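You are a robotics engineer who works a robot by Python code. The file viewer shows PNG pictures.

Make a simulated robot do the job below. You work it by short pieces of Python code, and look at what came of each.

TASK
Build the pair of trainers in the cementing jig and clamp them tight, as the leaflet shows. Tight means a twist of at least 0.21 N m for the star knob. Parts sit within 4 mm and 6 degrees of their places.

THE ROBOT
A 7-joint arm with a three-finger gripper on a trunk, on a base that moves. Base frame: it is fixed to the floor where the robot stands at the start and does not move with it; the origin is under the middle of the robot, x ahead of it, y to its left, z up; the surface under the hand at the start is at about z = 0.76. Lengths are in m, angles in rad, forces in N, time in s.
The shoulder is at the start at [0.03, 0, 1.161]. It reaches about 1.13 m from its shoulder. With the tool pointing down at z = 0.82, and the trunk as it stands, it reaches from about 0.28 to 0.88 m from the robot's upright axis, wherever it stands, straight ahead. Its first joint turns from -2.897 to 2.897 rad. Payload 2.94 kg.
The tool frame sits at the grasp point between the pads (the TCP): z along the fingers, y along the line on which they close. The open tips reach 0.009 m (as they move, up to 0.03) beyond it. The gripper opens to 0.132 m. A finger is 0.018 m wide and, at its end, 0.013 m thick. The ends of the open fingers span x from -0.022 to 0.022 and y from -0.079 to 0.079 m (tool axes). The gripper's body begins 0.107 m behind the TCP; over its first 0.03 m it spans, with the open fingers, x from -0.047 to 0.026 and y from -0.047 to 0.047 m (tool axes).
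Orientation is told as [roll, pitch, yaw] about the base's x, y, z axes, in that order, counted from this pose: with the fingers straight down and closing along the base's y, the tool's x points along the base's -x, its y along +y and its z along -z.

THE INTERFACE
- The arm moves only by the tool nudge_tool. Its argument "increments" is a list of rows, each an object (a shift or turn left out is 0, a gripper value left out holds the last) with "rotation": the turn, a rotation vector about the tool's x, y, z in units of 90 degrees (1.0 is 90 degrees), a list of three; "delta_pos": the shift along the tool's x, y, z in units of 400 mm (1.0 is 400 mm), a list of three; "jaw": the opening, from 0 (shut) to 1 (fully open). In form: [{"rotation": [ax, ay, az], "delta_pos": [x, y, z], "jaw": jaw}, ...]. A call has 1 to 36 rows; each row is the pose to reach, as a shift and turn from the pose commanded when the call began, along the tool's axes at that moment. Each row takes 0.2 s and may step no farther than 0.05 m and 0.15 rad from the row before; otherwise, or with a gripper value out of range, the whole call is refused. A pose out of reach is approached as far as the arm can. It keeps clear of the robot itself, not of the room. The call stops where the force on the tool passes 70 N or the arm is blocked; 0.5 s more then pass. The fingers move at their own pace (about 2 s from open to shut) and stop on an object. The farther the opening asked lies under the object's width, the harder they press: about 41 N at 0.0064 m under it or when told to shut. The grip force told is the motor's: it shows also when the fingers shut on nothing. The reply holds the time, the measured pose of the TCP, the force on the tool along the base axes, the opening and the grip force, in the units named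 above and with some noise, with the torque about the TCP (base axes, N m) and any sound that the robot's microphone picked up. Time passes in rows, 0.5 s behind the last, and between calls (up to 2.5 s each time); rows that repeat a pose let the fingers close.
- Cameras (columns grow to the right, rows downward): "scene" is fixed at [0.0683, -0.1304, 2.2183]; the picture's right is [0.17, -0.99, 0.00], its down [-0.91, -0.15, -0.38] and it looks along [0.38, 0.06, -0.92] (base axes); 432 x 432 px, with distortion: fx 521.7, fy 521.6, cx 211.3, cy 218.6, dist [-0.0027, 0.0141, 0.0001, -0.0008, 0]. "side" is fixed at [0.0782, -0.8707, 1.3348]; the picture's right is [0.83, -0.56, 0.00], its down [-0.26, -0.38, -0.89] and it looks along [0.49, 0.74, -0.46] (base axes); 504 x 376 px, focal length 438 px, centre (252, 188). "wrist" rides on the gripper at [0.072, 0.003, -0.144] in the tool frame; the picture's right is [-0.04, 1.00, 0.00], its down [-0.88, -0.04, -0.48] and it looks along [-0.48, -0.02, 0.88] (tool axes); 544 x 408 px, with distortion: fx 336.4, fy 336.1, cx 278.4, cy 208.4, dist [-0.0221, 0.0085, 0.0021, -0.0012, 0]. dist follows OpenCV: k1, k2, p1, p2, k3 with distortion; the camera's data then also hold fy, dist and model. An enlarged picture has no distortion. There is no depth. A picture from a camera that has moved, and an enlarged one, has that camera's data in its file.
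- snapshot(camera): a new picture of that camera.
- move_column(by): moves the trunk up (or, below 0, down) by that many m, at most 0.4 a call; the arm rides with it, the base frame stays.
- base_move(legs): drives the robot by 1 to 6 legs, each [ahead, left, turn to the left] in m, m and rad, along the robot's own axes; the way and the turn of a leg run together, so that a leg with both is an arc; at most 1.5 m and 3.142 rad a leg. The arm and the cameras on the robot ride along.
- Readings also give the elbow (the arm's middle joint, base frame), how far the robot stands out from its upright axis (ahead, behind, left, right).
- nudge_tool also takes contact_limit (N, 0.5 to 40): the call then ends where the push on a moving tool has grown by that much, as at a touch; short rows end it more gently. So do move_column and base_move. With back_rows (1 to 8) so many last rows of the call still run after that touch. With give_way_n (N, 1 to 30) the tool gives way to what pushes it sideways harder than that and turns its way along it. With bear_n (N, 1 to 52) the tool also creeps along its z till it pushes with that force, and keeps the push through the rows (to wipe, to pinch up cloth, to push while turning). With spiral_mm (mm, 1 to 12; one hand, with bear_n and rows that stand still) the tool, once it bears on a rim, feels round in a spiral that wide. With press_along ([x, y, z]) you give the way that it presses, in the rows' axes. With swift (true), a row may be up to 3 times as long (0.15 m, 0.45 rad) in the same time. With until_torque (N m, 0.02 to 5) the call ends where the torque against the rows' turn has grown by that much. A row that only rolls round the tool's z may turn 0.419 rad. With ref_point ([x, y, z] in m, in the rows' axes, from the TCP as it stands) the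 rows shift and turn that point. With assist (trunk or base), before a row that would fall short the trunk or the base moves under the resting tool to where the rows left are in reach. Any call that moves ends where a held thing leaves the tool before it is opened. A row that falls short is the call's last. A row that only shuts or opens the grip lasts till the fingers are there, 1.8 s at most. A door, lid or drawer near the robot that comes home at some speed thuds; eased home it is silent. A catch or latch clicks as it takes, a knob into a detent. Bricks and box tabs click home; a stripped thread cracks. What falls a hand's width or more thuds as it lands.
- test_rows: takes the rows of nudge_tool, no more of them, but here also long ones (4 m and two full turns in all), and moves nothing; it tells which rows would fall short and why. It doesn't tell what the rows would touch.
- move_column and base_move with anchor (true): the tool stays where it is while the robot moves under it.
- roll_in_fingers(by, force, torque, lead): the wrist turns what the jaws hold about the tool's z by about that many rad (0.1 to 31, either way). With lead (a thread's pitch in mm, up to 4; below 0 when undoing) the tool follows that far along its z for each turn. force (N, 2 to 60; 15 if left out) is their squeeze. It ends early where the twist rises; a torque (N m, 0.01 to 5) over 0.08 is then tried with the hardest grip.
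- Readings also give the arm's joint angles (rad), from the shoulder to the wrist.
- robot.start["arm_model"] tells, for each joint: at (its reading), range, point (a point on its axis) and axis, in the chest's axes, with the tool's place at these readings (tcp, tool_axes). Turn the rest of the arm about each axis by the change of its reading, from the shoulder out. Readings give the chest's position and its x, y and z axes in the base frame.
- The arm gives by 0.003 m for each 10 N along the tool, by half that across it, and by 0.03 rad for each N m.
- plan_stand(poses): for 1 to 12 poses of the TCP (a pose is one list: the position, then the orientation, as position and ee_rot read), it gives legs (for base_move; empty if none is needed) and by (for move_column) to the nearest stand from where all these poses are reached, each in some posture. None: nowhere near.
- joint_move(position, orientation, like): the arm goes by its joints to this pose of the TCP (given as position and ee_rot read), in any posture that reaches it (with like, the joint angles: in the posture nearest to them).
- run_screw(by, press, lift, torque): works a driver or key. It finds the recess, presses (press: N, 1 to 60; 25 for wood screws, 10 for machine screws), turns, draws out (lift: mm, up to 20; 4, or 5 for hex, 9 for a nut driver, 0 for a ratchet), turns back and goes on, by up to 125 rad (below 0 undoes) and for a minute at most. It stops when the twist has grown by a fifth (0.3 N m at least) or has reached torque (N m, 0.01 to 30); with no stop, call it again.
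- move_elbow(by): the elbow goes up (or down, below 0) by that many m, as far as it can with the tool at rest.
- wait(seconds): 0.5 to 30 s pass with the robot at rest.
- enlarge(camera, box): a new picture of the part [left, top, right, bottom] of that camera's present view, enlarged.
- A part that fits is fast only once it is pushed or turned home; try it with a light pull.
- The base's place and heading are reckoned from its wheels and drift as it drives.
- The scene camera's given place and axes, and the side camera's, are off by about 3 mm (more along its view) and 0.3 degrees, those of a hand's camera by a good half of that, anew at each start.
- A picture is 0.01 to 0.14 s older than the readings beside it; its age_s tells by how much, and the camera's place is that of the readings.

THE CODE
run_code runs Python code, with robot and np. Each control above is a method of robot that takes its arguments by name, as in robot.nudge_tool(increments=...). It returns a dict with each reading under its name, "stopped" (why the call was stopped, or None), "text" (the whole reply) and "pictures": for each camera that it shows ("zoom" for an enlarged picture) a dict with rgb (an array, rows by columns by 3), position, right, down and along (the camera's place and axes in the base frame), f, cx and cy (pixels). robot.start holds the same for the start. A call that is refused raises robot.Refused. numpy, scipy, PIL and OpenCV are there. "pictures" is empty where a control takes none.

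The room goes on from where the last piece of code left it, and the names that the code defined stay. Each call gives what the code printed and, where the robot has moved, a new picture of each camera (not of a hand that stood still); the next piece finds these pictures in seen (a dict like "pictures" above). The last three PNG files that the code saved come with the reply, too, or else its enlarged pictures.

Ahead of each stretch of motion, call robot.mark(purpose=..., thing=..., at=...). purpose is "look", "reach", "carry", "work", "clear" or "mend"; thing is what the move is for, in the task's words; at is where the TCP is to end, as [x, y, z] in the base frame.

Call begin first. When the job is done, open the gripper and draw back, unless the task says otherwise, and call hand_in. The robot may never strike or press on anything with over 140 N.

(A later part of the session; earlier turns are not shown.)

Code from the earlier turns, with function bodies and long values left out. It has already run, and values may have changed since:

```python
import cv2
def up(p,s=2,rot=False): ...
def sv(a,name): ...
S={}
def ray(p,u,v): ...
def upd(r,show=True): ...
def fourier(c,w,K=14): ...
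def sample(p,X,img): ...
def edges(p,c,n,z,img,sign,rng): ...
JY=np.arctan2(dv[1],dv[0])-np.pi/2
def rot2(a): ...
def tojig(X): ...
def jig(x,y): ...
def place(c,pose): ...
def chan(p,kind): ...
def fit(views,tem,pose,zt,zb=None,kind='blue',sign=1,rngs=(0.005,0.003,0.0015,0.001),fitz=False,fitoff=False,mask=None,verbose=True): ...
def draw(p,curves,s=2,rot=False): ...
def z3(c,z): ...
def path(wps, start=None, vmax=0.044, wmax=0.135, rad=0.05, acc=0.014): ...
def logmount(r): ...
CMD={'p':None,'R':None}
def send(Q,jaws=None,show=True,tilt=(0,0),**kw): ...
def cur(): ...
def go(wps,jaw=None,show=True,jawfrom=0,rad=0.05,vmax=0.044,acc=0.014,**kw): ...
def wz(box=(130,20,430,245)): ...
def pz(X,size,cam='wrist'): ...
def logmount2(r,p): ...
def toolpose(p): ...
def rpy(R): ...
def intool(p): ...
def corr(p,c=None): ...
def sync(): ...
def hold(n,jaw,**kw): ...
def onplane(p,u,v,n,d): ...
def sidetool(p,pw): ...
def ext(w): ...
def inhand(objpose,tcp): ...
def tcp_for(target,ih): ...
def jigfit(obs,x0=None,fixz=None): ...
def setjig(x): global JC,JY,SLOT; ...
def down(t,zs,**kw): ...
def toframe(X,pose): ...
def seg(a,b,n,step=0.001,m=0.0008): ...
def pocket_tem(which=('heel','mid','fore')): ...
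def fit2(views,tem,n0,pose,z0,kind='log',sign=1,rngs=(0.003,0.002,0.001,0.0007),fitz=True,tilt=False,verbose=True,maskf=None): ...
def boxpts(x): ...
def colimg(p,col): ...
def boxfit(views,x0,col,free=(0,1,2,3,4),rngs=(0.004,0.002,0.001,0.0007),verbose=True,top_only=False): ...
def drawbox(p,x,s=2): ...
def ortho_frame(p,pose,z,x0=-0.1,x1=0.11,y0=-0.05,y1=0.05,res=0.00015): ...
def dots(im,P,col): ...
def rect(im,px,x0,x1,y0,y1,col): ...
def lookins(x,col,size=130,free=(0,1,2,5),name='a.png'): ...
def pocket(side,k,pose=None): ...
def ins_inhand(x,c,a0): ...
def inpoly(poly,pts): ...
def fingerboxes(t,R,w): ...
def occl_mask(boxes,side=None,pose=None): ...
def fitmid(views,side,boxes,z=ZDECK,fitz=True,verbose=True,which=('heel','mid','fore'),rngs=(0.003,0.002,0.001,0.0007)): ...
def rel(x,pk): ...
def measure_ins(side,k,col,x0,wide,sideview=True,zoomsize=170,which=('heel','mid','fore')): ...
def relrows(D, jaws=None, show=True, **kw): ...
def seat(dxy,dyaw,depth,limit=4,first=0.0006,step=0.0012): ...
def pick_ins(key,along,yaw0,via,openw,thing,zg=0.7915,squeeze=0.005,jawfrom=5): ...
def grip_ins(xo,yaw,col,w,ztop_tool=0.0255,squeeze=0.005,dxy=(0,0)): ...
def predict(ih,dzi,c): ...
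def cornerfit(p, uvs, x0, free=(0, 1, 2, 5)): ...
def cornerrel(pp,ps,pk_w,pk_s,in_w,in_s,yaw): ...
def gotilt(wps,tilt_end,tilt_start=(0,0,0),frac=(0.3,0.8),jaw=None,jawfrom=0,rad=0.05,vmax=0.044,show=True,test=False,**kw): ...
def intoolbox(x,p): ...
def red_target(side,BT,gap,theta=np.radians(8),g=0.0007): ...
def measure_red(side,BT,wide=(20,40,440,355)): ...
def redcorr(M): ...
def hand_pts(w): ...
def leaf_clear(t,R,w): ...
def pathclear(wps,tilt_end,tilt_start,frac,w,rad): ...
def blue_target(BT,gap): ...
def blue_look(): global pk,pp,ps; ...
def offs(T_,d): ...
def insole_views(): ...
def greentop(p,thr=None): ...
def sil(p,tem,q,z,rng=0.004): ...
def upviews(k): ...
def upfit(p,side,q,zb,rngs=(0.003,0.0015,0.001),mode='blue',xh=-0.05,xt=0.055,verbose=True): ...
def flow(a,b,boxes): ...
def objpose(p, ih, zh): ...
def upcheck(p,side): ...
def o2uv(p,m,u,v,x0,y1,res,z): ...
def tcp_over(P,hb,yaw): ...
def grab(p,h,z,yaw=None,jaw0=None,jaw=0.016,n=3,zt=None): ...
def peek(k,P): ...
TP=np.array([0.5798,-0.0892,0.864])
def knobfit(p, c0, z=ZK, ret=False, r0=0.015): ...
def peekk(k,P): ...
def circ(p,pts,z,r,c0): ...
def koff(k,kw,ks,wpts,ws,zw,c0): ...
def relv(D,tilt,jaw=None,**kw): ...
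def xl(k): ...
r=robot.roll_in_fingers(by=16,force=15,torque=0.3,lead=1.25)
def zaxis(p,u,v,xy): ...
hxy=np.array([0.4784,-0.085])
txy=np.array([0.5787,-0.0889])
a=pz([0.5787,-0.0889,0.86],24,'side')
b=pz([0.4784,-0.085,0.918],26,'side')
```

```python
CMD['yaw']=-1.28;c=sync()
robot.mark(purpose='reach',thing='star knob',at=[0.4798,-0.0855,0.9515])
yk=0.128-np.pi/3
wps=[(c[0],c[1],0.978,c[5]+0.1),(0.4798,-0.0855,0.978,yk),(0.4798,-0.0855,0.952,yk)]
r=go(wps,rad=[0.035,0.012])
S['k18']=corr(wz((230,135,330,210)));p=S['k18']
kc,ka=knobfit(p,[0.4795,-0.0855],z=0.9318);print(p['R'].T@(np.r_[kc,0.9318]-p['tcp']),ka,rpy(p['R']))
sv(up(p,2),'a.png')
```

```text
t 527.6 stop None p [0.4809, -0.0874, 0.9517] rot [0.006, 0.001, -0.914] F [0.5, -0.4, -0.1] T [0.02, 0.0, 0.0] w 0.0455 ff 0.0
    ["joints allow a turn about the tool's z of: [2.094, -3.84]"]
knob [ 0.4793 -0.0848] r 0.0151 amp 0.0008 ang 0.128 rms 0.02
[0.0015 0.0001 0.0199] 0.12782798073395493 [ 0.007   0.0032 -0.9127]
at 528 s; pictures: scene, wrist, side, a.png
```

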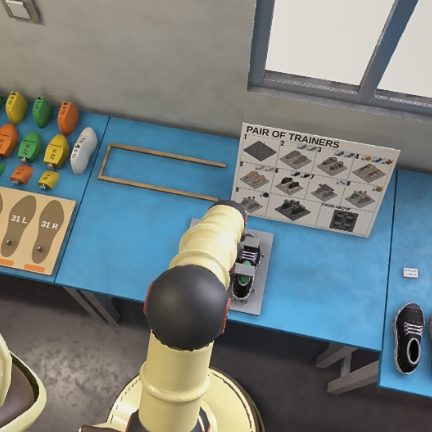

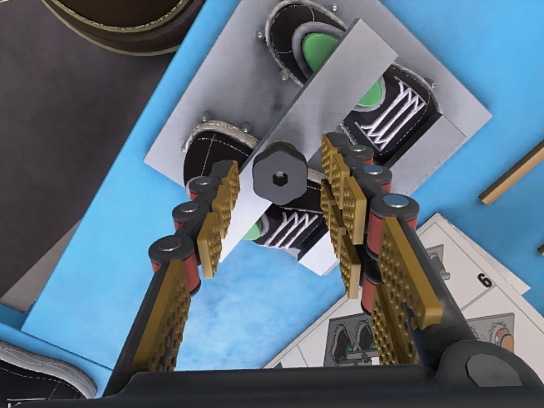

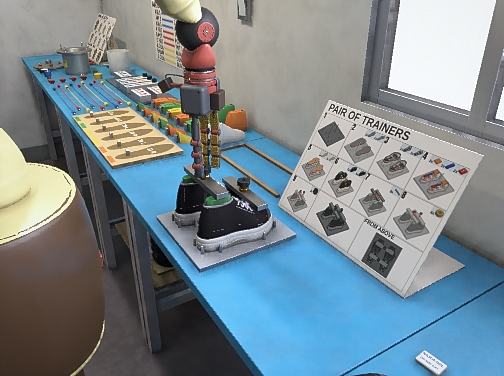

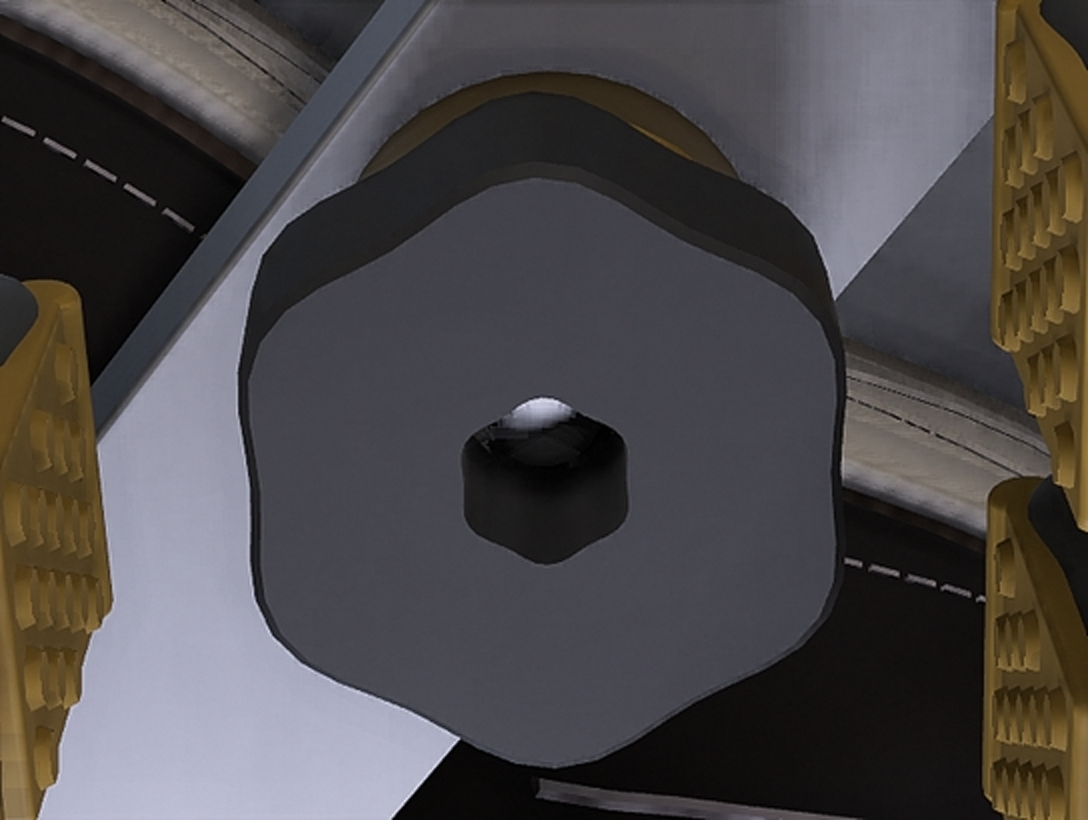

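```python
robot.mark(purpose='work',thing='star knob',at=[0.4793,-0.0848,0.9517])
dv=p['R']@np.array([0.0012,-0.0003,0])
r=relrows([[dv[0],dv[1],0,-0.005]]*3,0.0238)
rows=[dict(rotation=[0,0,0.015*(i+1)/(np.pi/2)]) for i in range(30)]
r=robot.nudge_tool(increments=rows,until_torque=0.28);upd(r)
r=robot.wait(seconds=0.5);upd(r)
S['k19']=corr(wz((230,135,330,210)));p=S['k19']
kc,ka=knobfit(p,[0.4795,-0.0855],z=0.9318);print(ka,rpy(p['R']))
sv(up(p,2),'a.png')
```

```text
t 528.4 stop None p [0.4791, -0.0862, 0.9521] rot [0.004, 0.001, -0.921] F [0.6, 0.4, -0.1] T [-0.02, -0.03, -0.06] w 0.0309 ff 11.9
    ['mean force: [0.13, 0.04, 0.32]', "joints allow a turn about the tool's z of: [2.094, -3.84]"]
t 529.4 stop stopped in row 3: the torque grew by the amount asked; the commanded pose is now the measured one p [0.479, -0.086, 0.9521] rot [0.001, 0.003, -0.935] F [-0.4, 2.7, 0.2] T [0.09, 0.07, -0.32] w 0.0309 ff 39.2
    ["joints allow a turn about the tool's z of: [2.094, -3.84]", 'stopped in row 3: the torque grew by the amount asked; the commanded pose is now the measured one']
t 529.9 stop None p [0.4791, -0.086, 0.9521] rot [0.002, 0.002, -0.934] F [-0.8, 1.4, 2.3] T [0.01, -0.07, -0.23] w 0.0309 ff 39.3
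    ['mean force: [-0.96, 2.11, 1.31]']
knob [ 0.4806 -0.0836] r 0.0164 amp 0.0009 ang 0.130 rms 0.15
0.1302862203368518 [ 0.0006  0.0038 -0.9312]
at 530 s; pictures: scene, wrist, side, a.png
```

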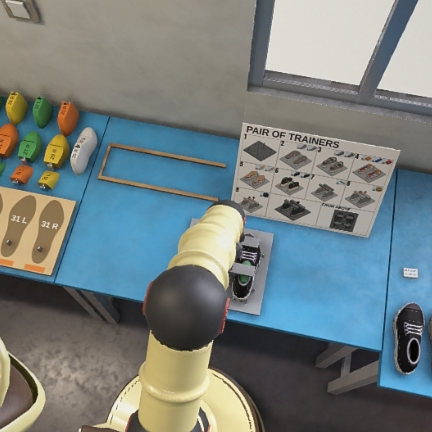

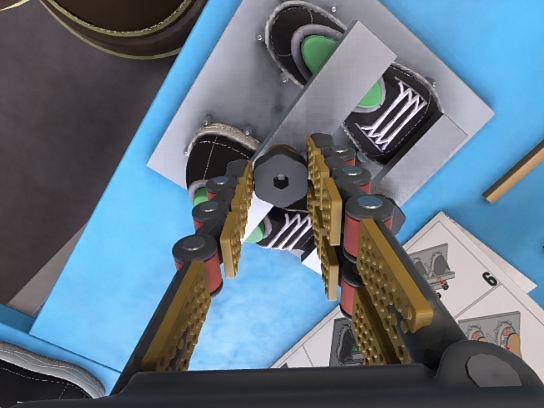

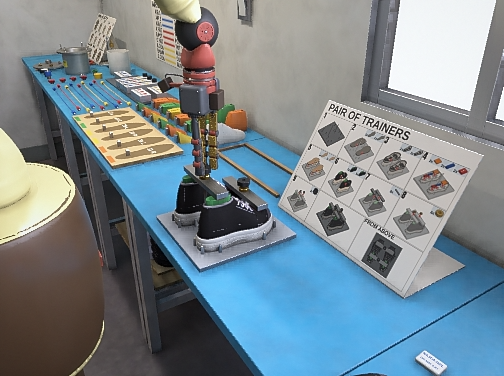

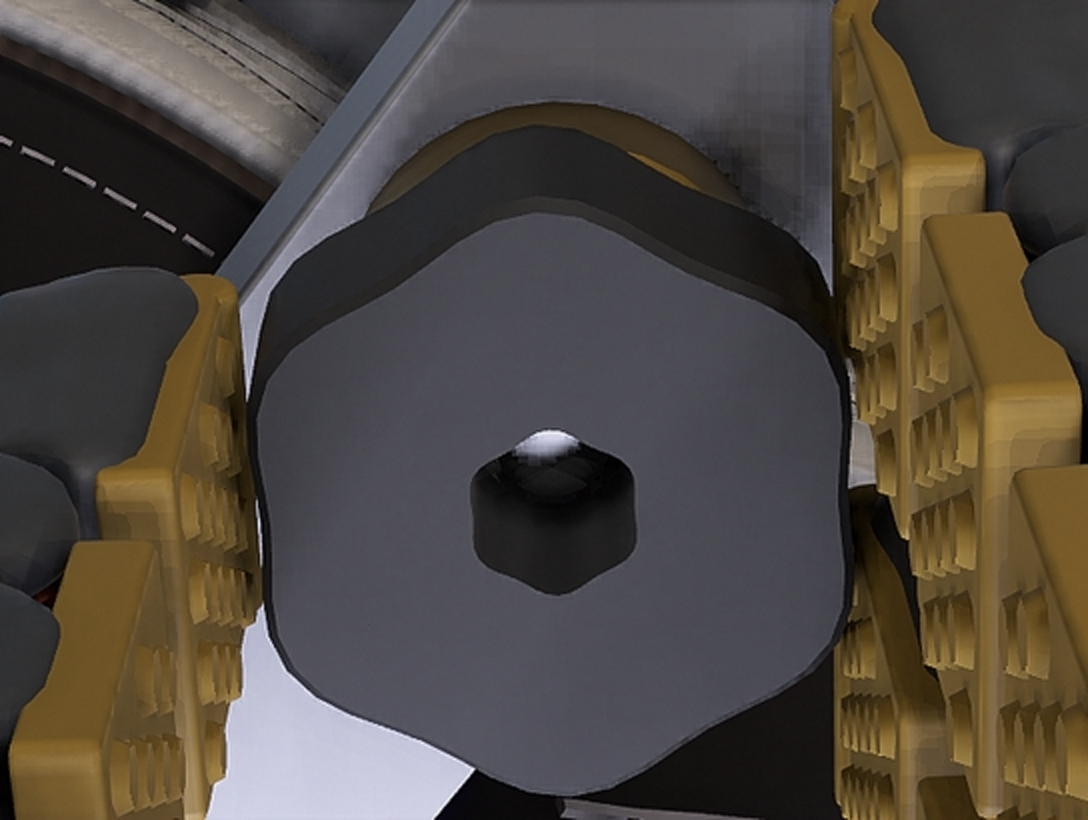

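```python
robot.mark(purpose='clear',thing='star knob',at=[0.44,0.13,1.06])
r=relrows([[0,0,0,-0.012]]*3,0.050)
S['k20']=corr(wz((230,135,330,210)));kc,ka=knobfit(S['k20'],[0.4795,-0.0855],z=0.9318)
assert r['grip_width']>0.042
c=sync()
r=go([(c[0],c[1],1.02,c[5]),(0.44,0.13,1.06,-0.6)],rad=0.04,jaw=0.10,jawfrom=2)
S['fc']=pz([0.52,-0.086,0.84],110,'scene');S['fs']=pz([0.52,-0.086,0.84],150,'side')
sv(up(S['fc'],3),'a.png');sv(up(S['fs'],3),'b.png')
```

```text
t 530.9 stop None p [0.4787, -0.085, 0.9525] rot [0.0, 0.001, -0.942] F [0.4, -0.7, -0.6] T [-0.01, 0.04, 0.0] w 0.0496 ff 0.1
    ['mean force: [0.3, 0.04, -0.18]', "joints allow a turn about the tool's z of: [2.094, -3.84]"]
knob [ 0.4791 -0.0853] r 0.0152 amp 0.0008 ang 0.135 rms 0.05
t 533.2 stop None p [0.441, 0.131, 1.0606] rot [0.004, -0.011, -0.599] F [-0.2, -0.6, -0.7] T [0.0, 0.0, -0.01] w 0.0994 ff 0.0
    ["joints allow a turn about the tool's z of: [1.92, -4.014]"]
at 533 s; pictures: scene, wrist, side, a.png, b.png
```

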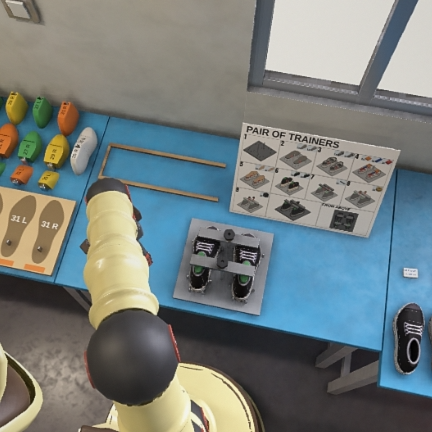

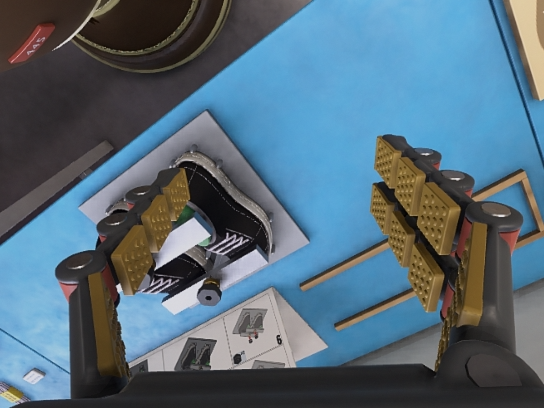

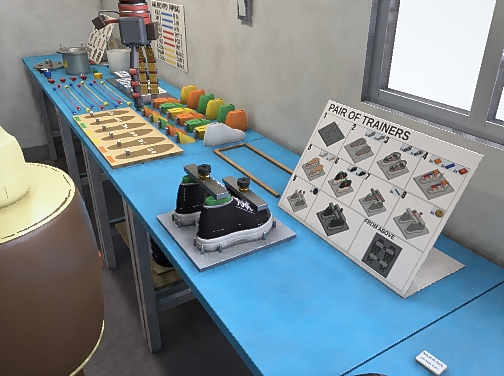

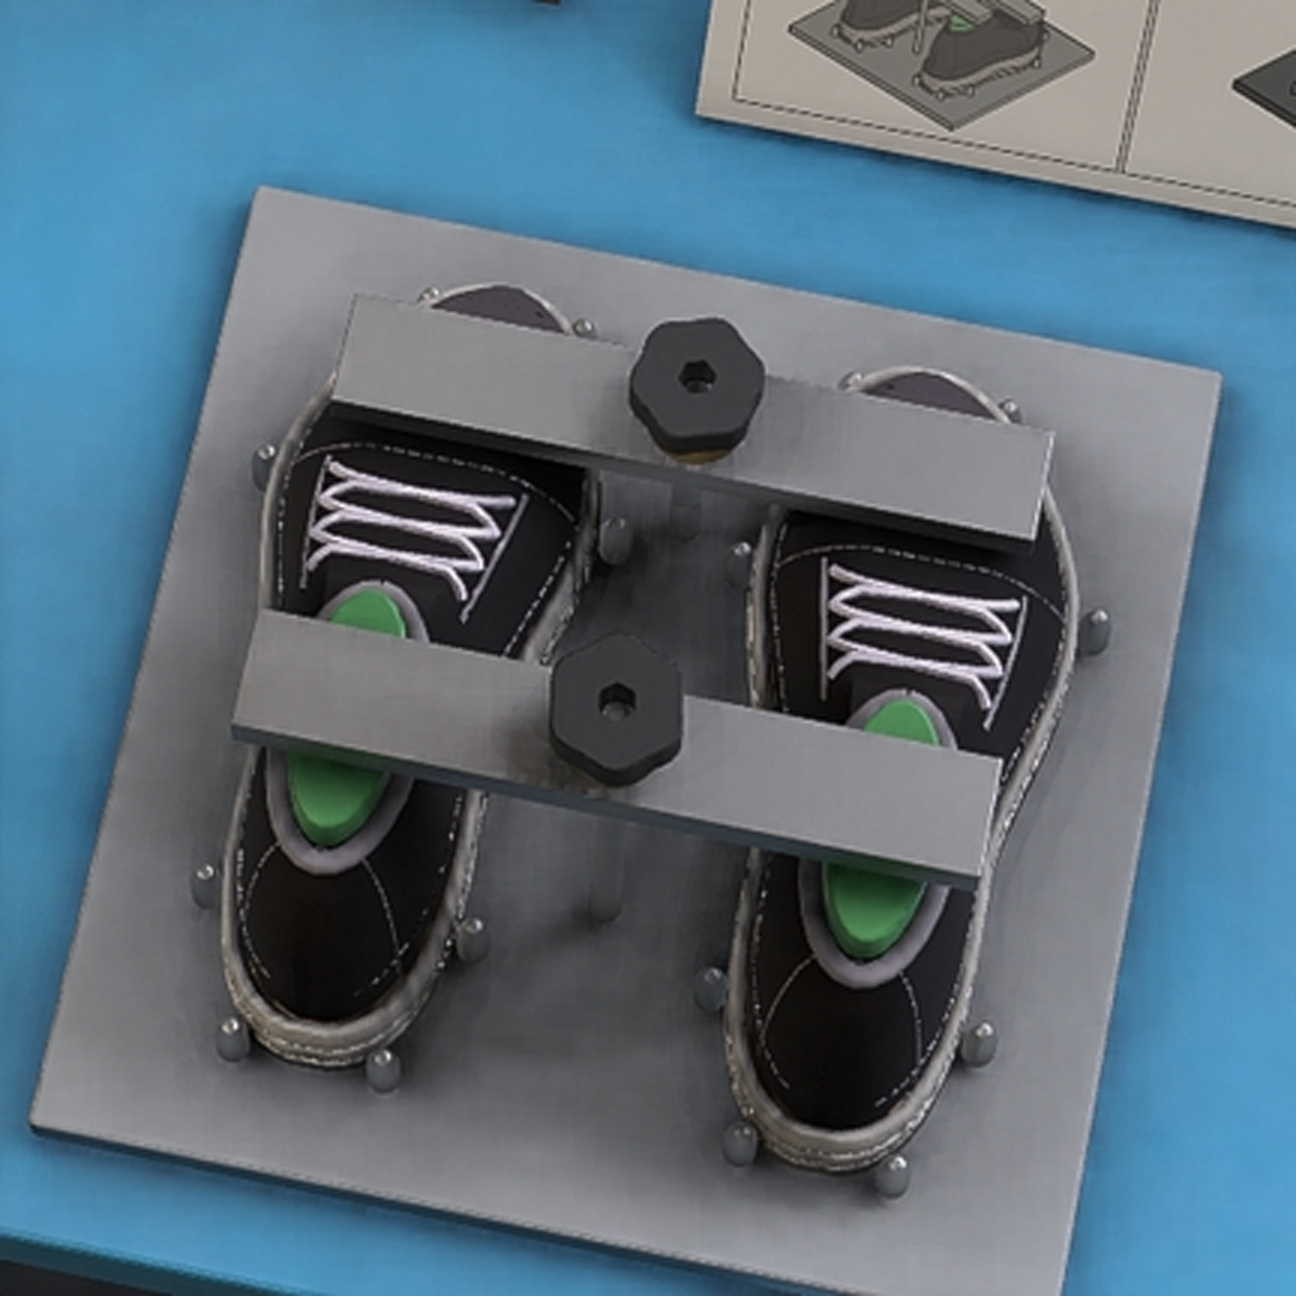

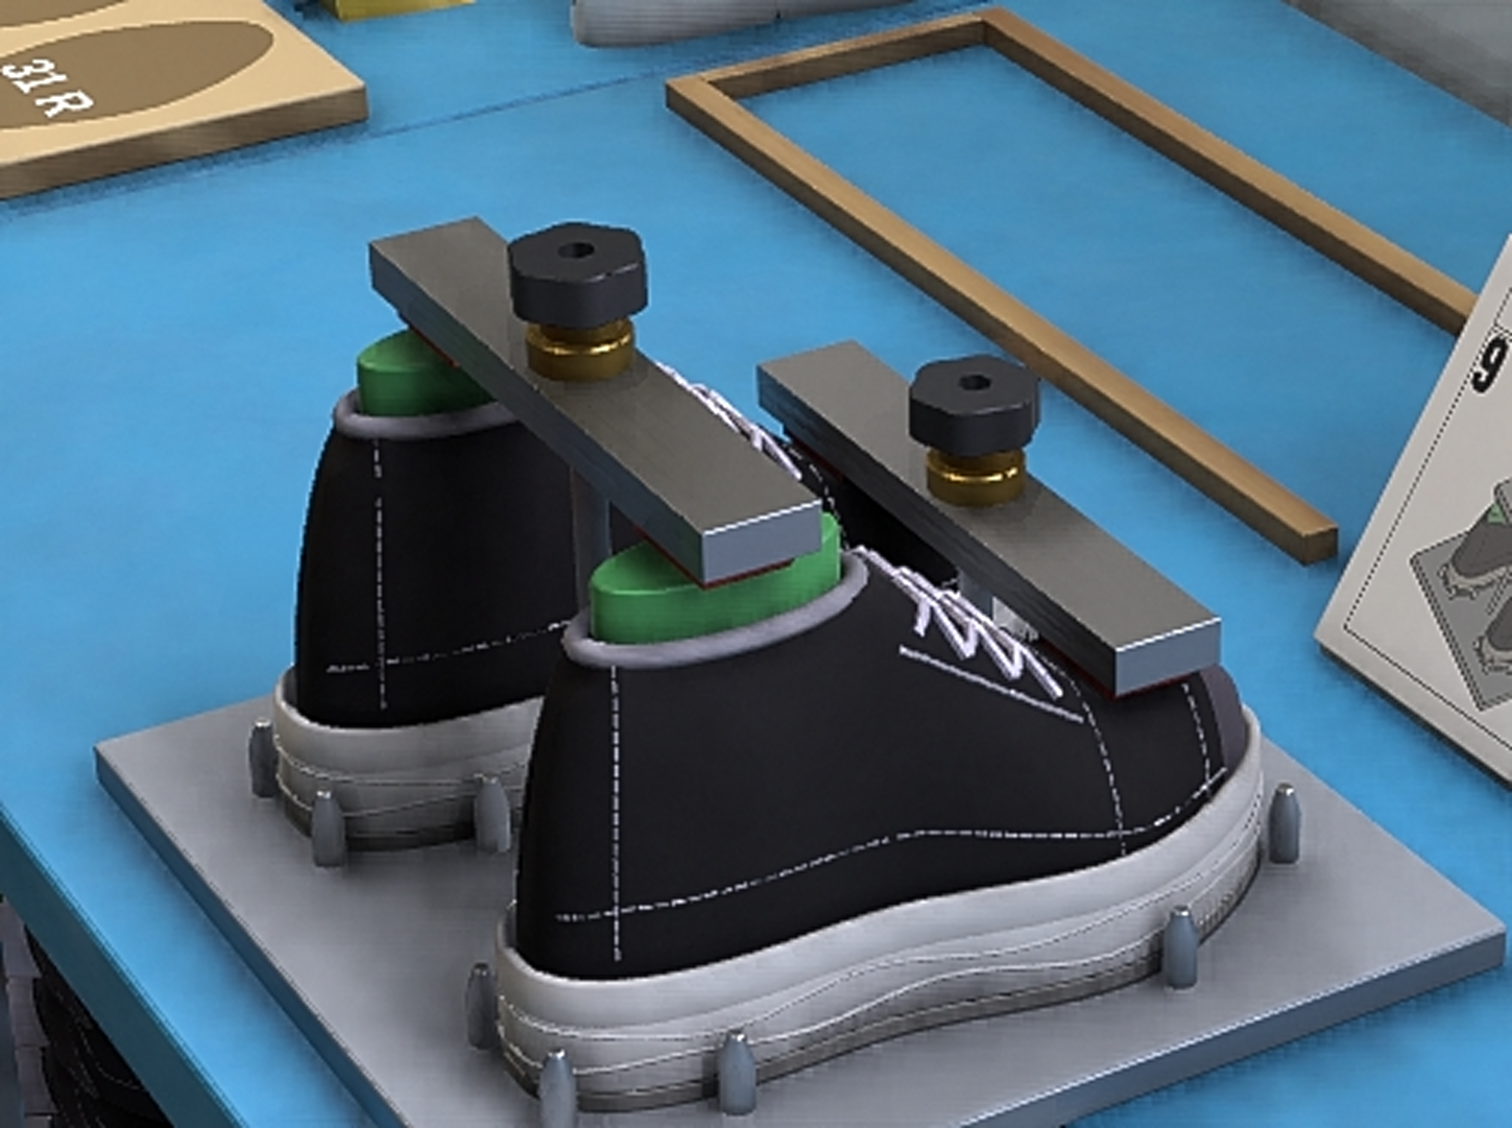

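```python
def baredge(p,P,z,side,y0,y1,sign=0,rng=0.002):
    # direction of one long edge of a bar
    ys=np.linspace(y0,y1,60);c=np.array([P[:2]+rot2(JY)@[side*0.014,y] for y in ys]);n=np.tile(rot2(JY)@[side,0],(60,1))
    d,w=edges(p,c,n,np.full(60,z),chan(p,'gray'),sign,rng);A=np.stack([np.ones(60),ys],1);W=np.clip(w/np.percentile(w,60),0,1);ww=W.copy()
    for i in range(20):
        x=np.linalg.lstsq(A*ww[:,None],d*ww,rcond=None)[0];e=A@x-d;ww=W/(1+(e/0.0001)**2)
    return JY-side*x[1],x[0],(ww>0.3).sum()
for k in ('k18','k20'):
    kc,ka=knobfit(S[k],[0.4795,-0.0855],z=0.9318);b=baredge(S[k],kc,0.9045,-1,-0.005,0.03);print(k,b,ka-b[0])
for k in ('jc','fc'):
    kc,ka=knobfit(S[k],[0.4785,-0.085],z=0.9325);b=baredge(S[k],kc,0.9055,-1,-0.08,0.08,-1,0.003);print(k,'heel bar',b,ka-b[0])
print('toe bar',baredge(S['fc'],np.array([0.5787,-0.0889]),0.847,-1,-0.08,0.08,-1,0.003),JY)
sv(np.vstack([up(S['k18'],2),up(S['k20'],2)]),'a.png')
a=robot.start['pictures']['scene']['rgb'];b=robot.snapshot(camera='scene')['pictures']['scene']['rgb']
sv(cv2.resize(np.hstack([a,b]),None,fx=2,fy=2,interpolation=cv2.INTER_CUBIC),'b.png')
```

```text
knob [ 0.4793 -0.0848] r 0.0151 amp 0.0008 ang 0.128 rms 0.02
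code169:4: RuntimeWarning: divide by zero encountered in divide
  d,w=edges(p,c,n,np.full(60,z),chan(p,'gray'),sign,rng);A=np.stack([np.ones(60),ys],1);W=np.clip(w/np.percentile(w,60),0,1);ww=W.copy()
code169:4: RuntimeWarning: invalid value encountered in divide
  d,w=edges(p,c,n,np.full(60,z),chan(p,'gray'),sign,rng);A=np.stack([np.ones(60),ys],1);W=np.clip(w/np.percentile(w,60),0,1);ww=W.copy()
Traceback (most recent call last):
  File "code169", line 9, in <module>
    kc,ka=knobfit(S[k],[0.4795,-0.0855],z=0.9318);b=baredge(S[k],kc,0.9045,-1,-0.005,0.03);print(k,b,ka-b[0])
                                                    ~~~~~~~^^^^^^^^^^^^^^^^^^^^^^^^^^^^^^^
  File "code169", line 6, in baredge
    x=np.linalg.lstsq(A*ww[:,None],d*ww,rcond=None)[0];e=A@x-d;ww=W/(1+(e/0.0001)**2)
      ~~~~~~~~~~~~~~~^^^^^^^^^^^^^^^^^^^^^^^^^^^^^^
numpy.linalg.LinAlgError: SVD did not converge in Linear Least Squares
at 533 s; pictures: none, as the robot has not moved
```

```python
def baredge(p,P,z,side,y0,y1,sign=0,rng=0.002):
    ys=np.linspace(y0,y1,80);c=np.array([P[:2]+rot2(JY)@[side*0.014,y] for y in ys]);n=np.tile(rot2(JY)@[side,0],(80,1))
    d,w=edges(p,c,n,np.full(80,z),chan(p,'gray'),sign,rng);m=w>0;A=np.stack([np.ones(80),ys],1)[m];d=d[m];w=w[m];W=np.clip(w/np.percentile(w,60),0,1);ww=W.copy()
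    for i in range(20):
        x=np.linalg.lstsq(A*ww[:,None],d*ww,rcond=None)[0];e=A@x-d;ww=W/(1+(e/0.0001)**2)
    return round(JY-side*x[1],4),round(x[0],4),int((ww>0.3).sum())
for k in ('k18','k20'):
    kc,ka=knobfit(S[k],[0.4795,-0.0855],z=0.9318);print(k,'knob rel. hand',ka-np.pi/3-rpy(S[k]['R'])[2],rpy(S[k]['R']))
for k in ('jc','fc'):
    kc,ka=knobfit(S[k],[0.4785,-0.085],z=0.9325);b=baredge(S[k],kc,0.9055,-1,-0.08,0.08,-1,0.003);print(k,'heel bar',b,ka-b[0])
print('toe bar',baredge(S['fc'],np.array([0.5787,-0.0889]),0.847,-1,-0.08,0.08,-1,0.003),JY)
sv(np.vstack([up(S['k18'],2),up(S['k20'],2)]),'a.png')
a=robot.start['pictures']['scene']['rgb'];b=robot.snapshot(camera='scene')['pictures']['scene']['rgb']
sv(cv2.resize(np.hstack([a,b]),None,fx=2,fy=2,interpolation=cv2.INTER_CUBIC),'b.png')
```

```text
knob [ 0.4793 -0.0848] r 0.0151 amp 0.0008 ang 0.128 rms 0.02
k18 knob rel. hand -0.006717314301744937 [ 0.007   0.0032 -0.9127]
knob [ 0.4791 -0.0853] r 0.0152 amp 0.0008 ang 0.135 rms 0.05
k20 knob rel. hand 0.029056580190966352 [-0.0014  0.0054 -0.9408]
knob [ 0.4786 -0.0828] r 0.0150 amp 0.0006 ang 0.154 rms 0.20
jc heel bar (np.float64(-0.0378), np.float64(0.0004), 43) 0.19229976994703246
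knob [ 0.4787 -0.0828] r 0.0150 amp 0.0006 ang 0.153 rms 0.21
fc heel bar (np.float64(-0.0402), np.float64(0.0003), 37) 0.1931278652918324
toe bar (np.float64(-0.0417), np.float64(-0.0006), 36) -0.0378
at 533 s; pictures: a.png, b.png
```

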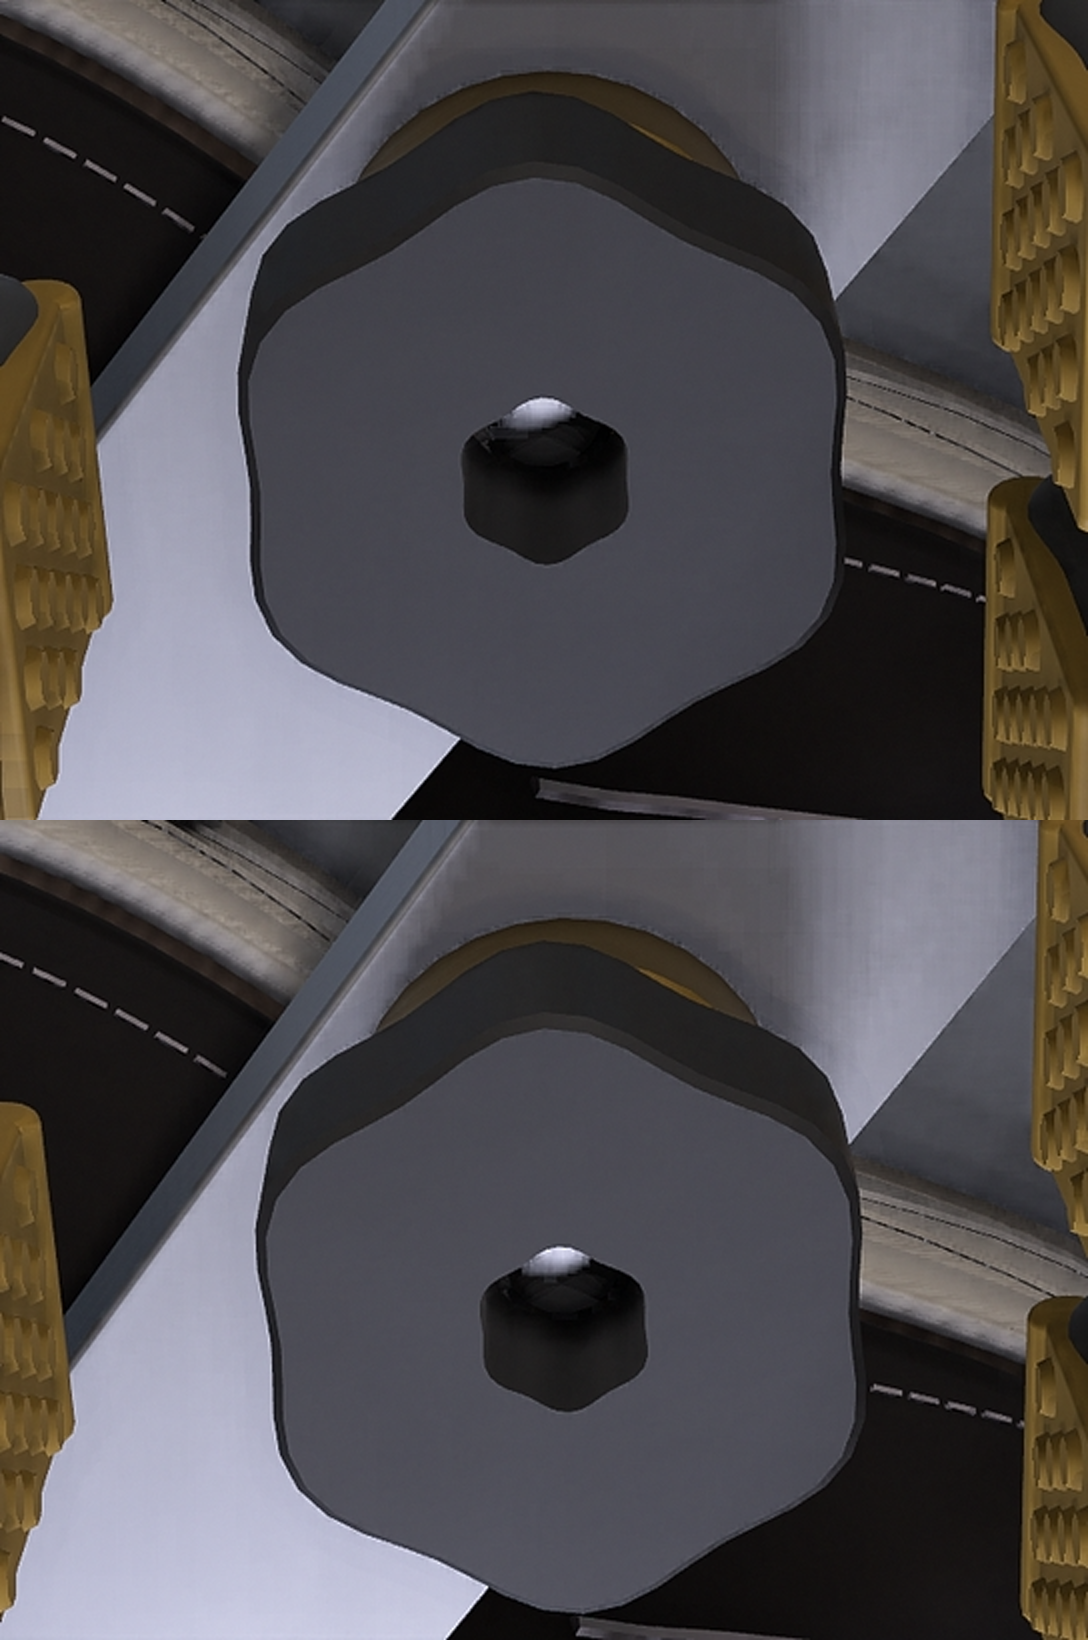

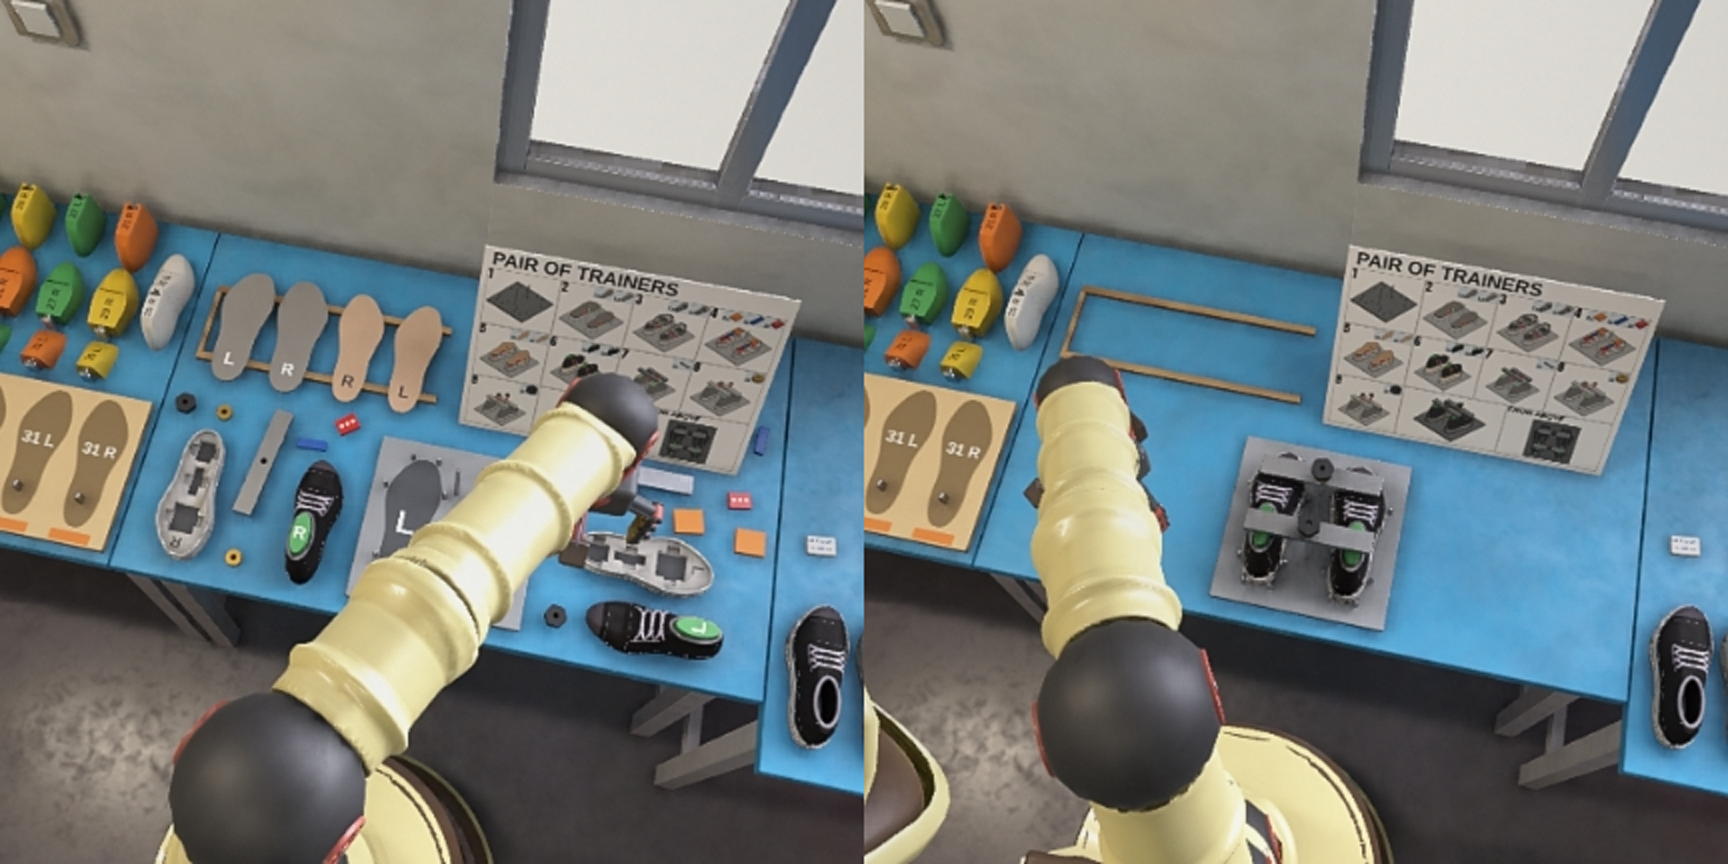

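Request:
hand_in()

```text
Handed in.
```

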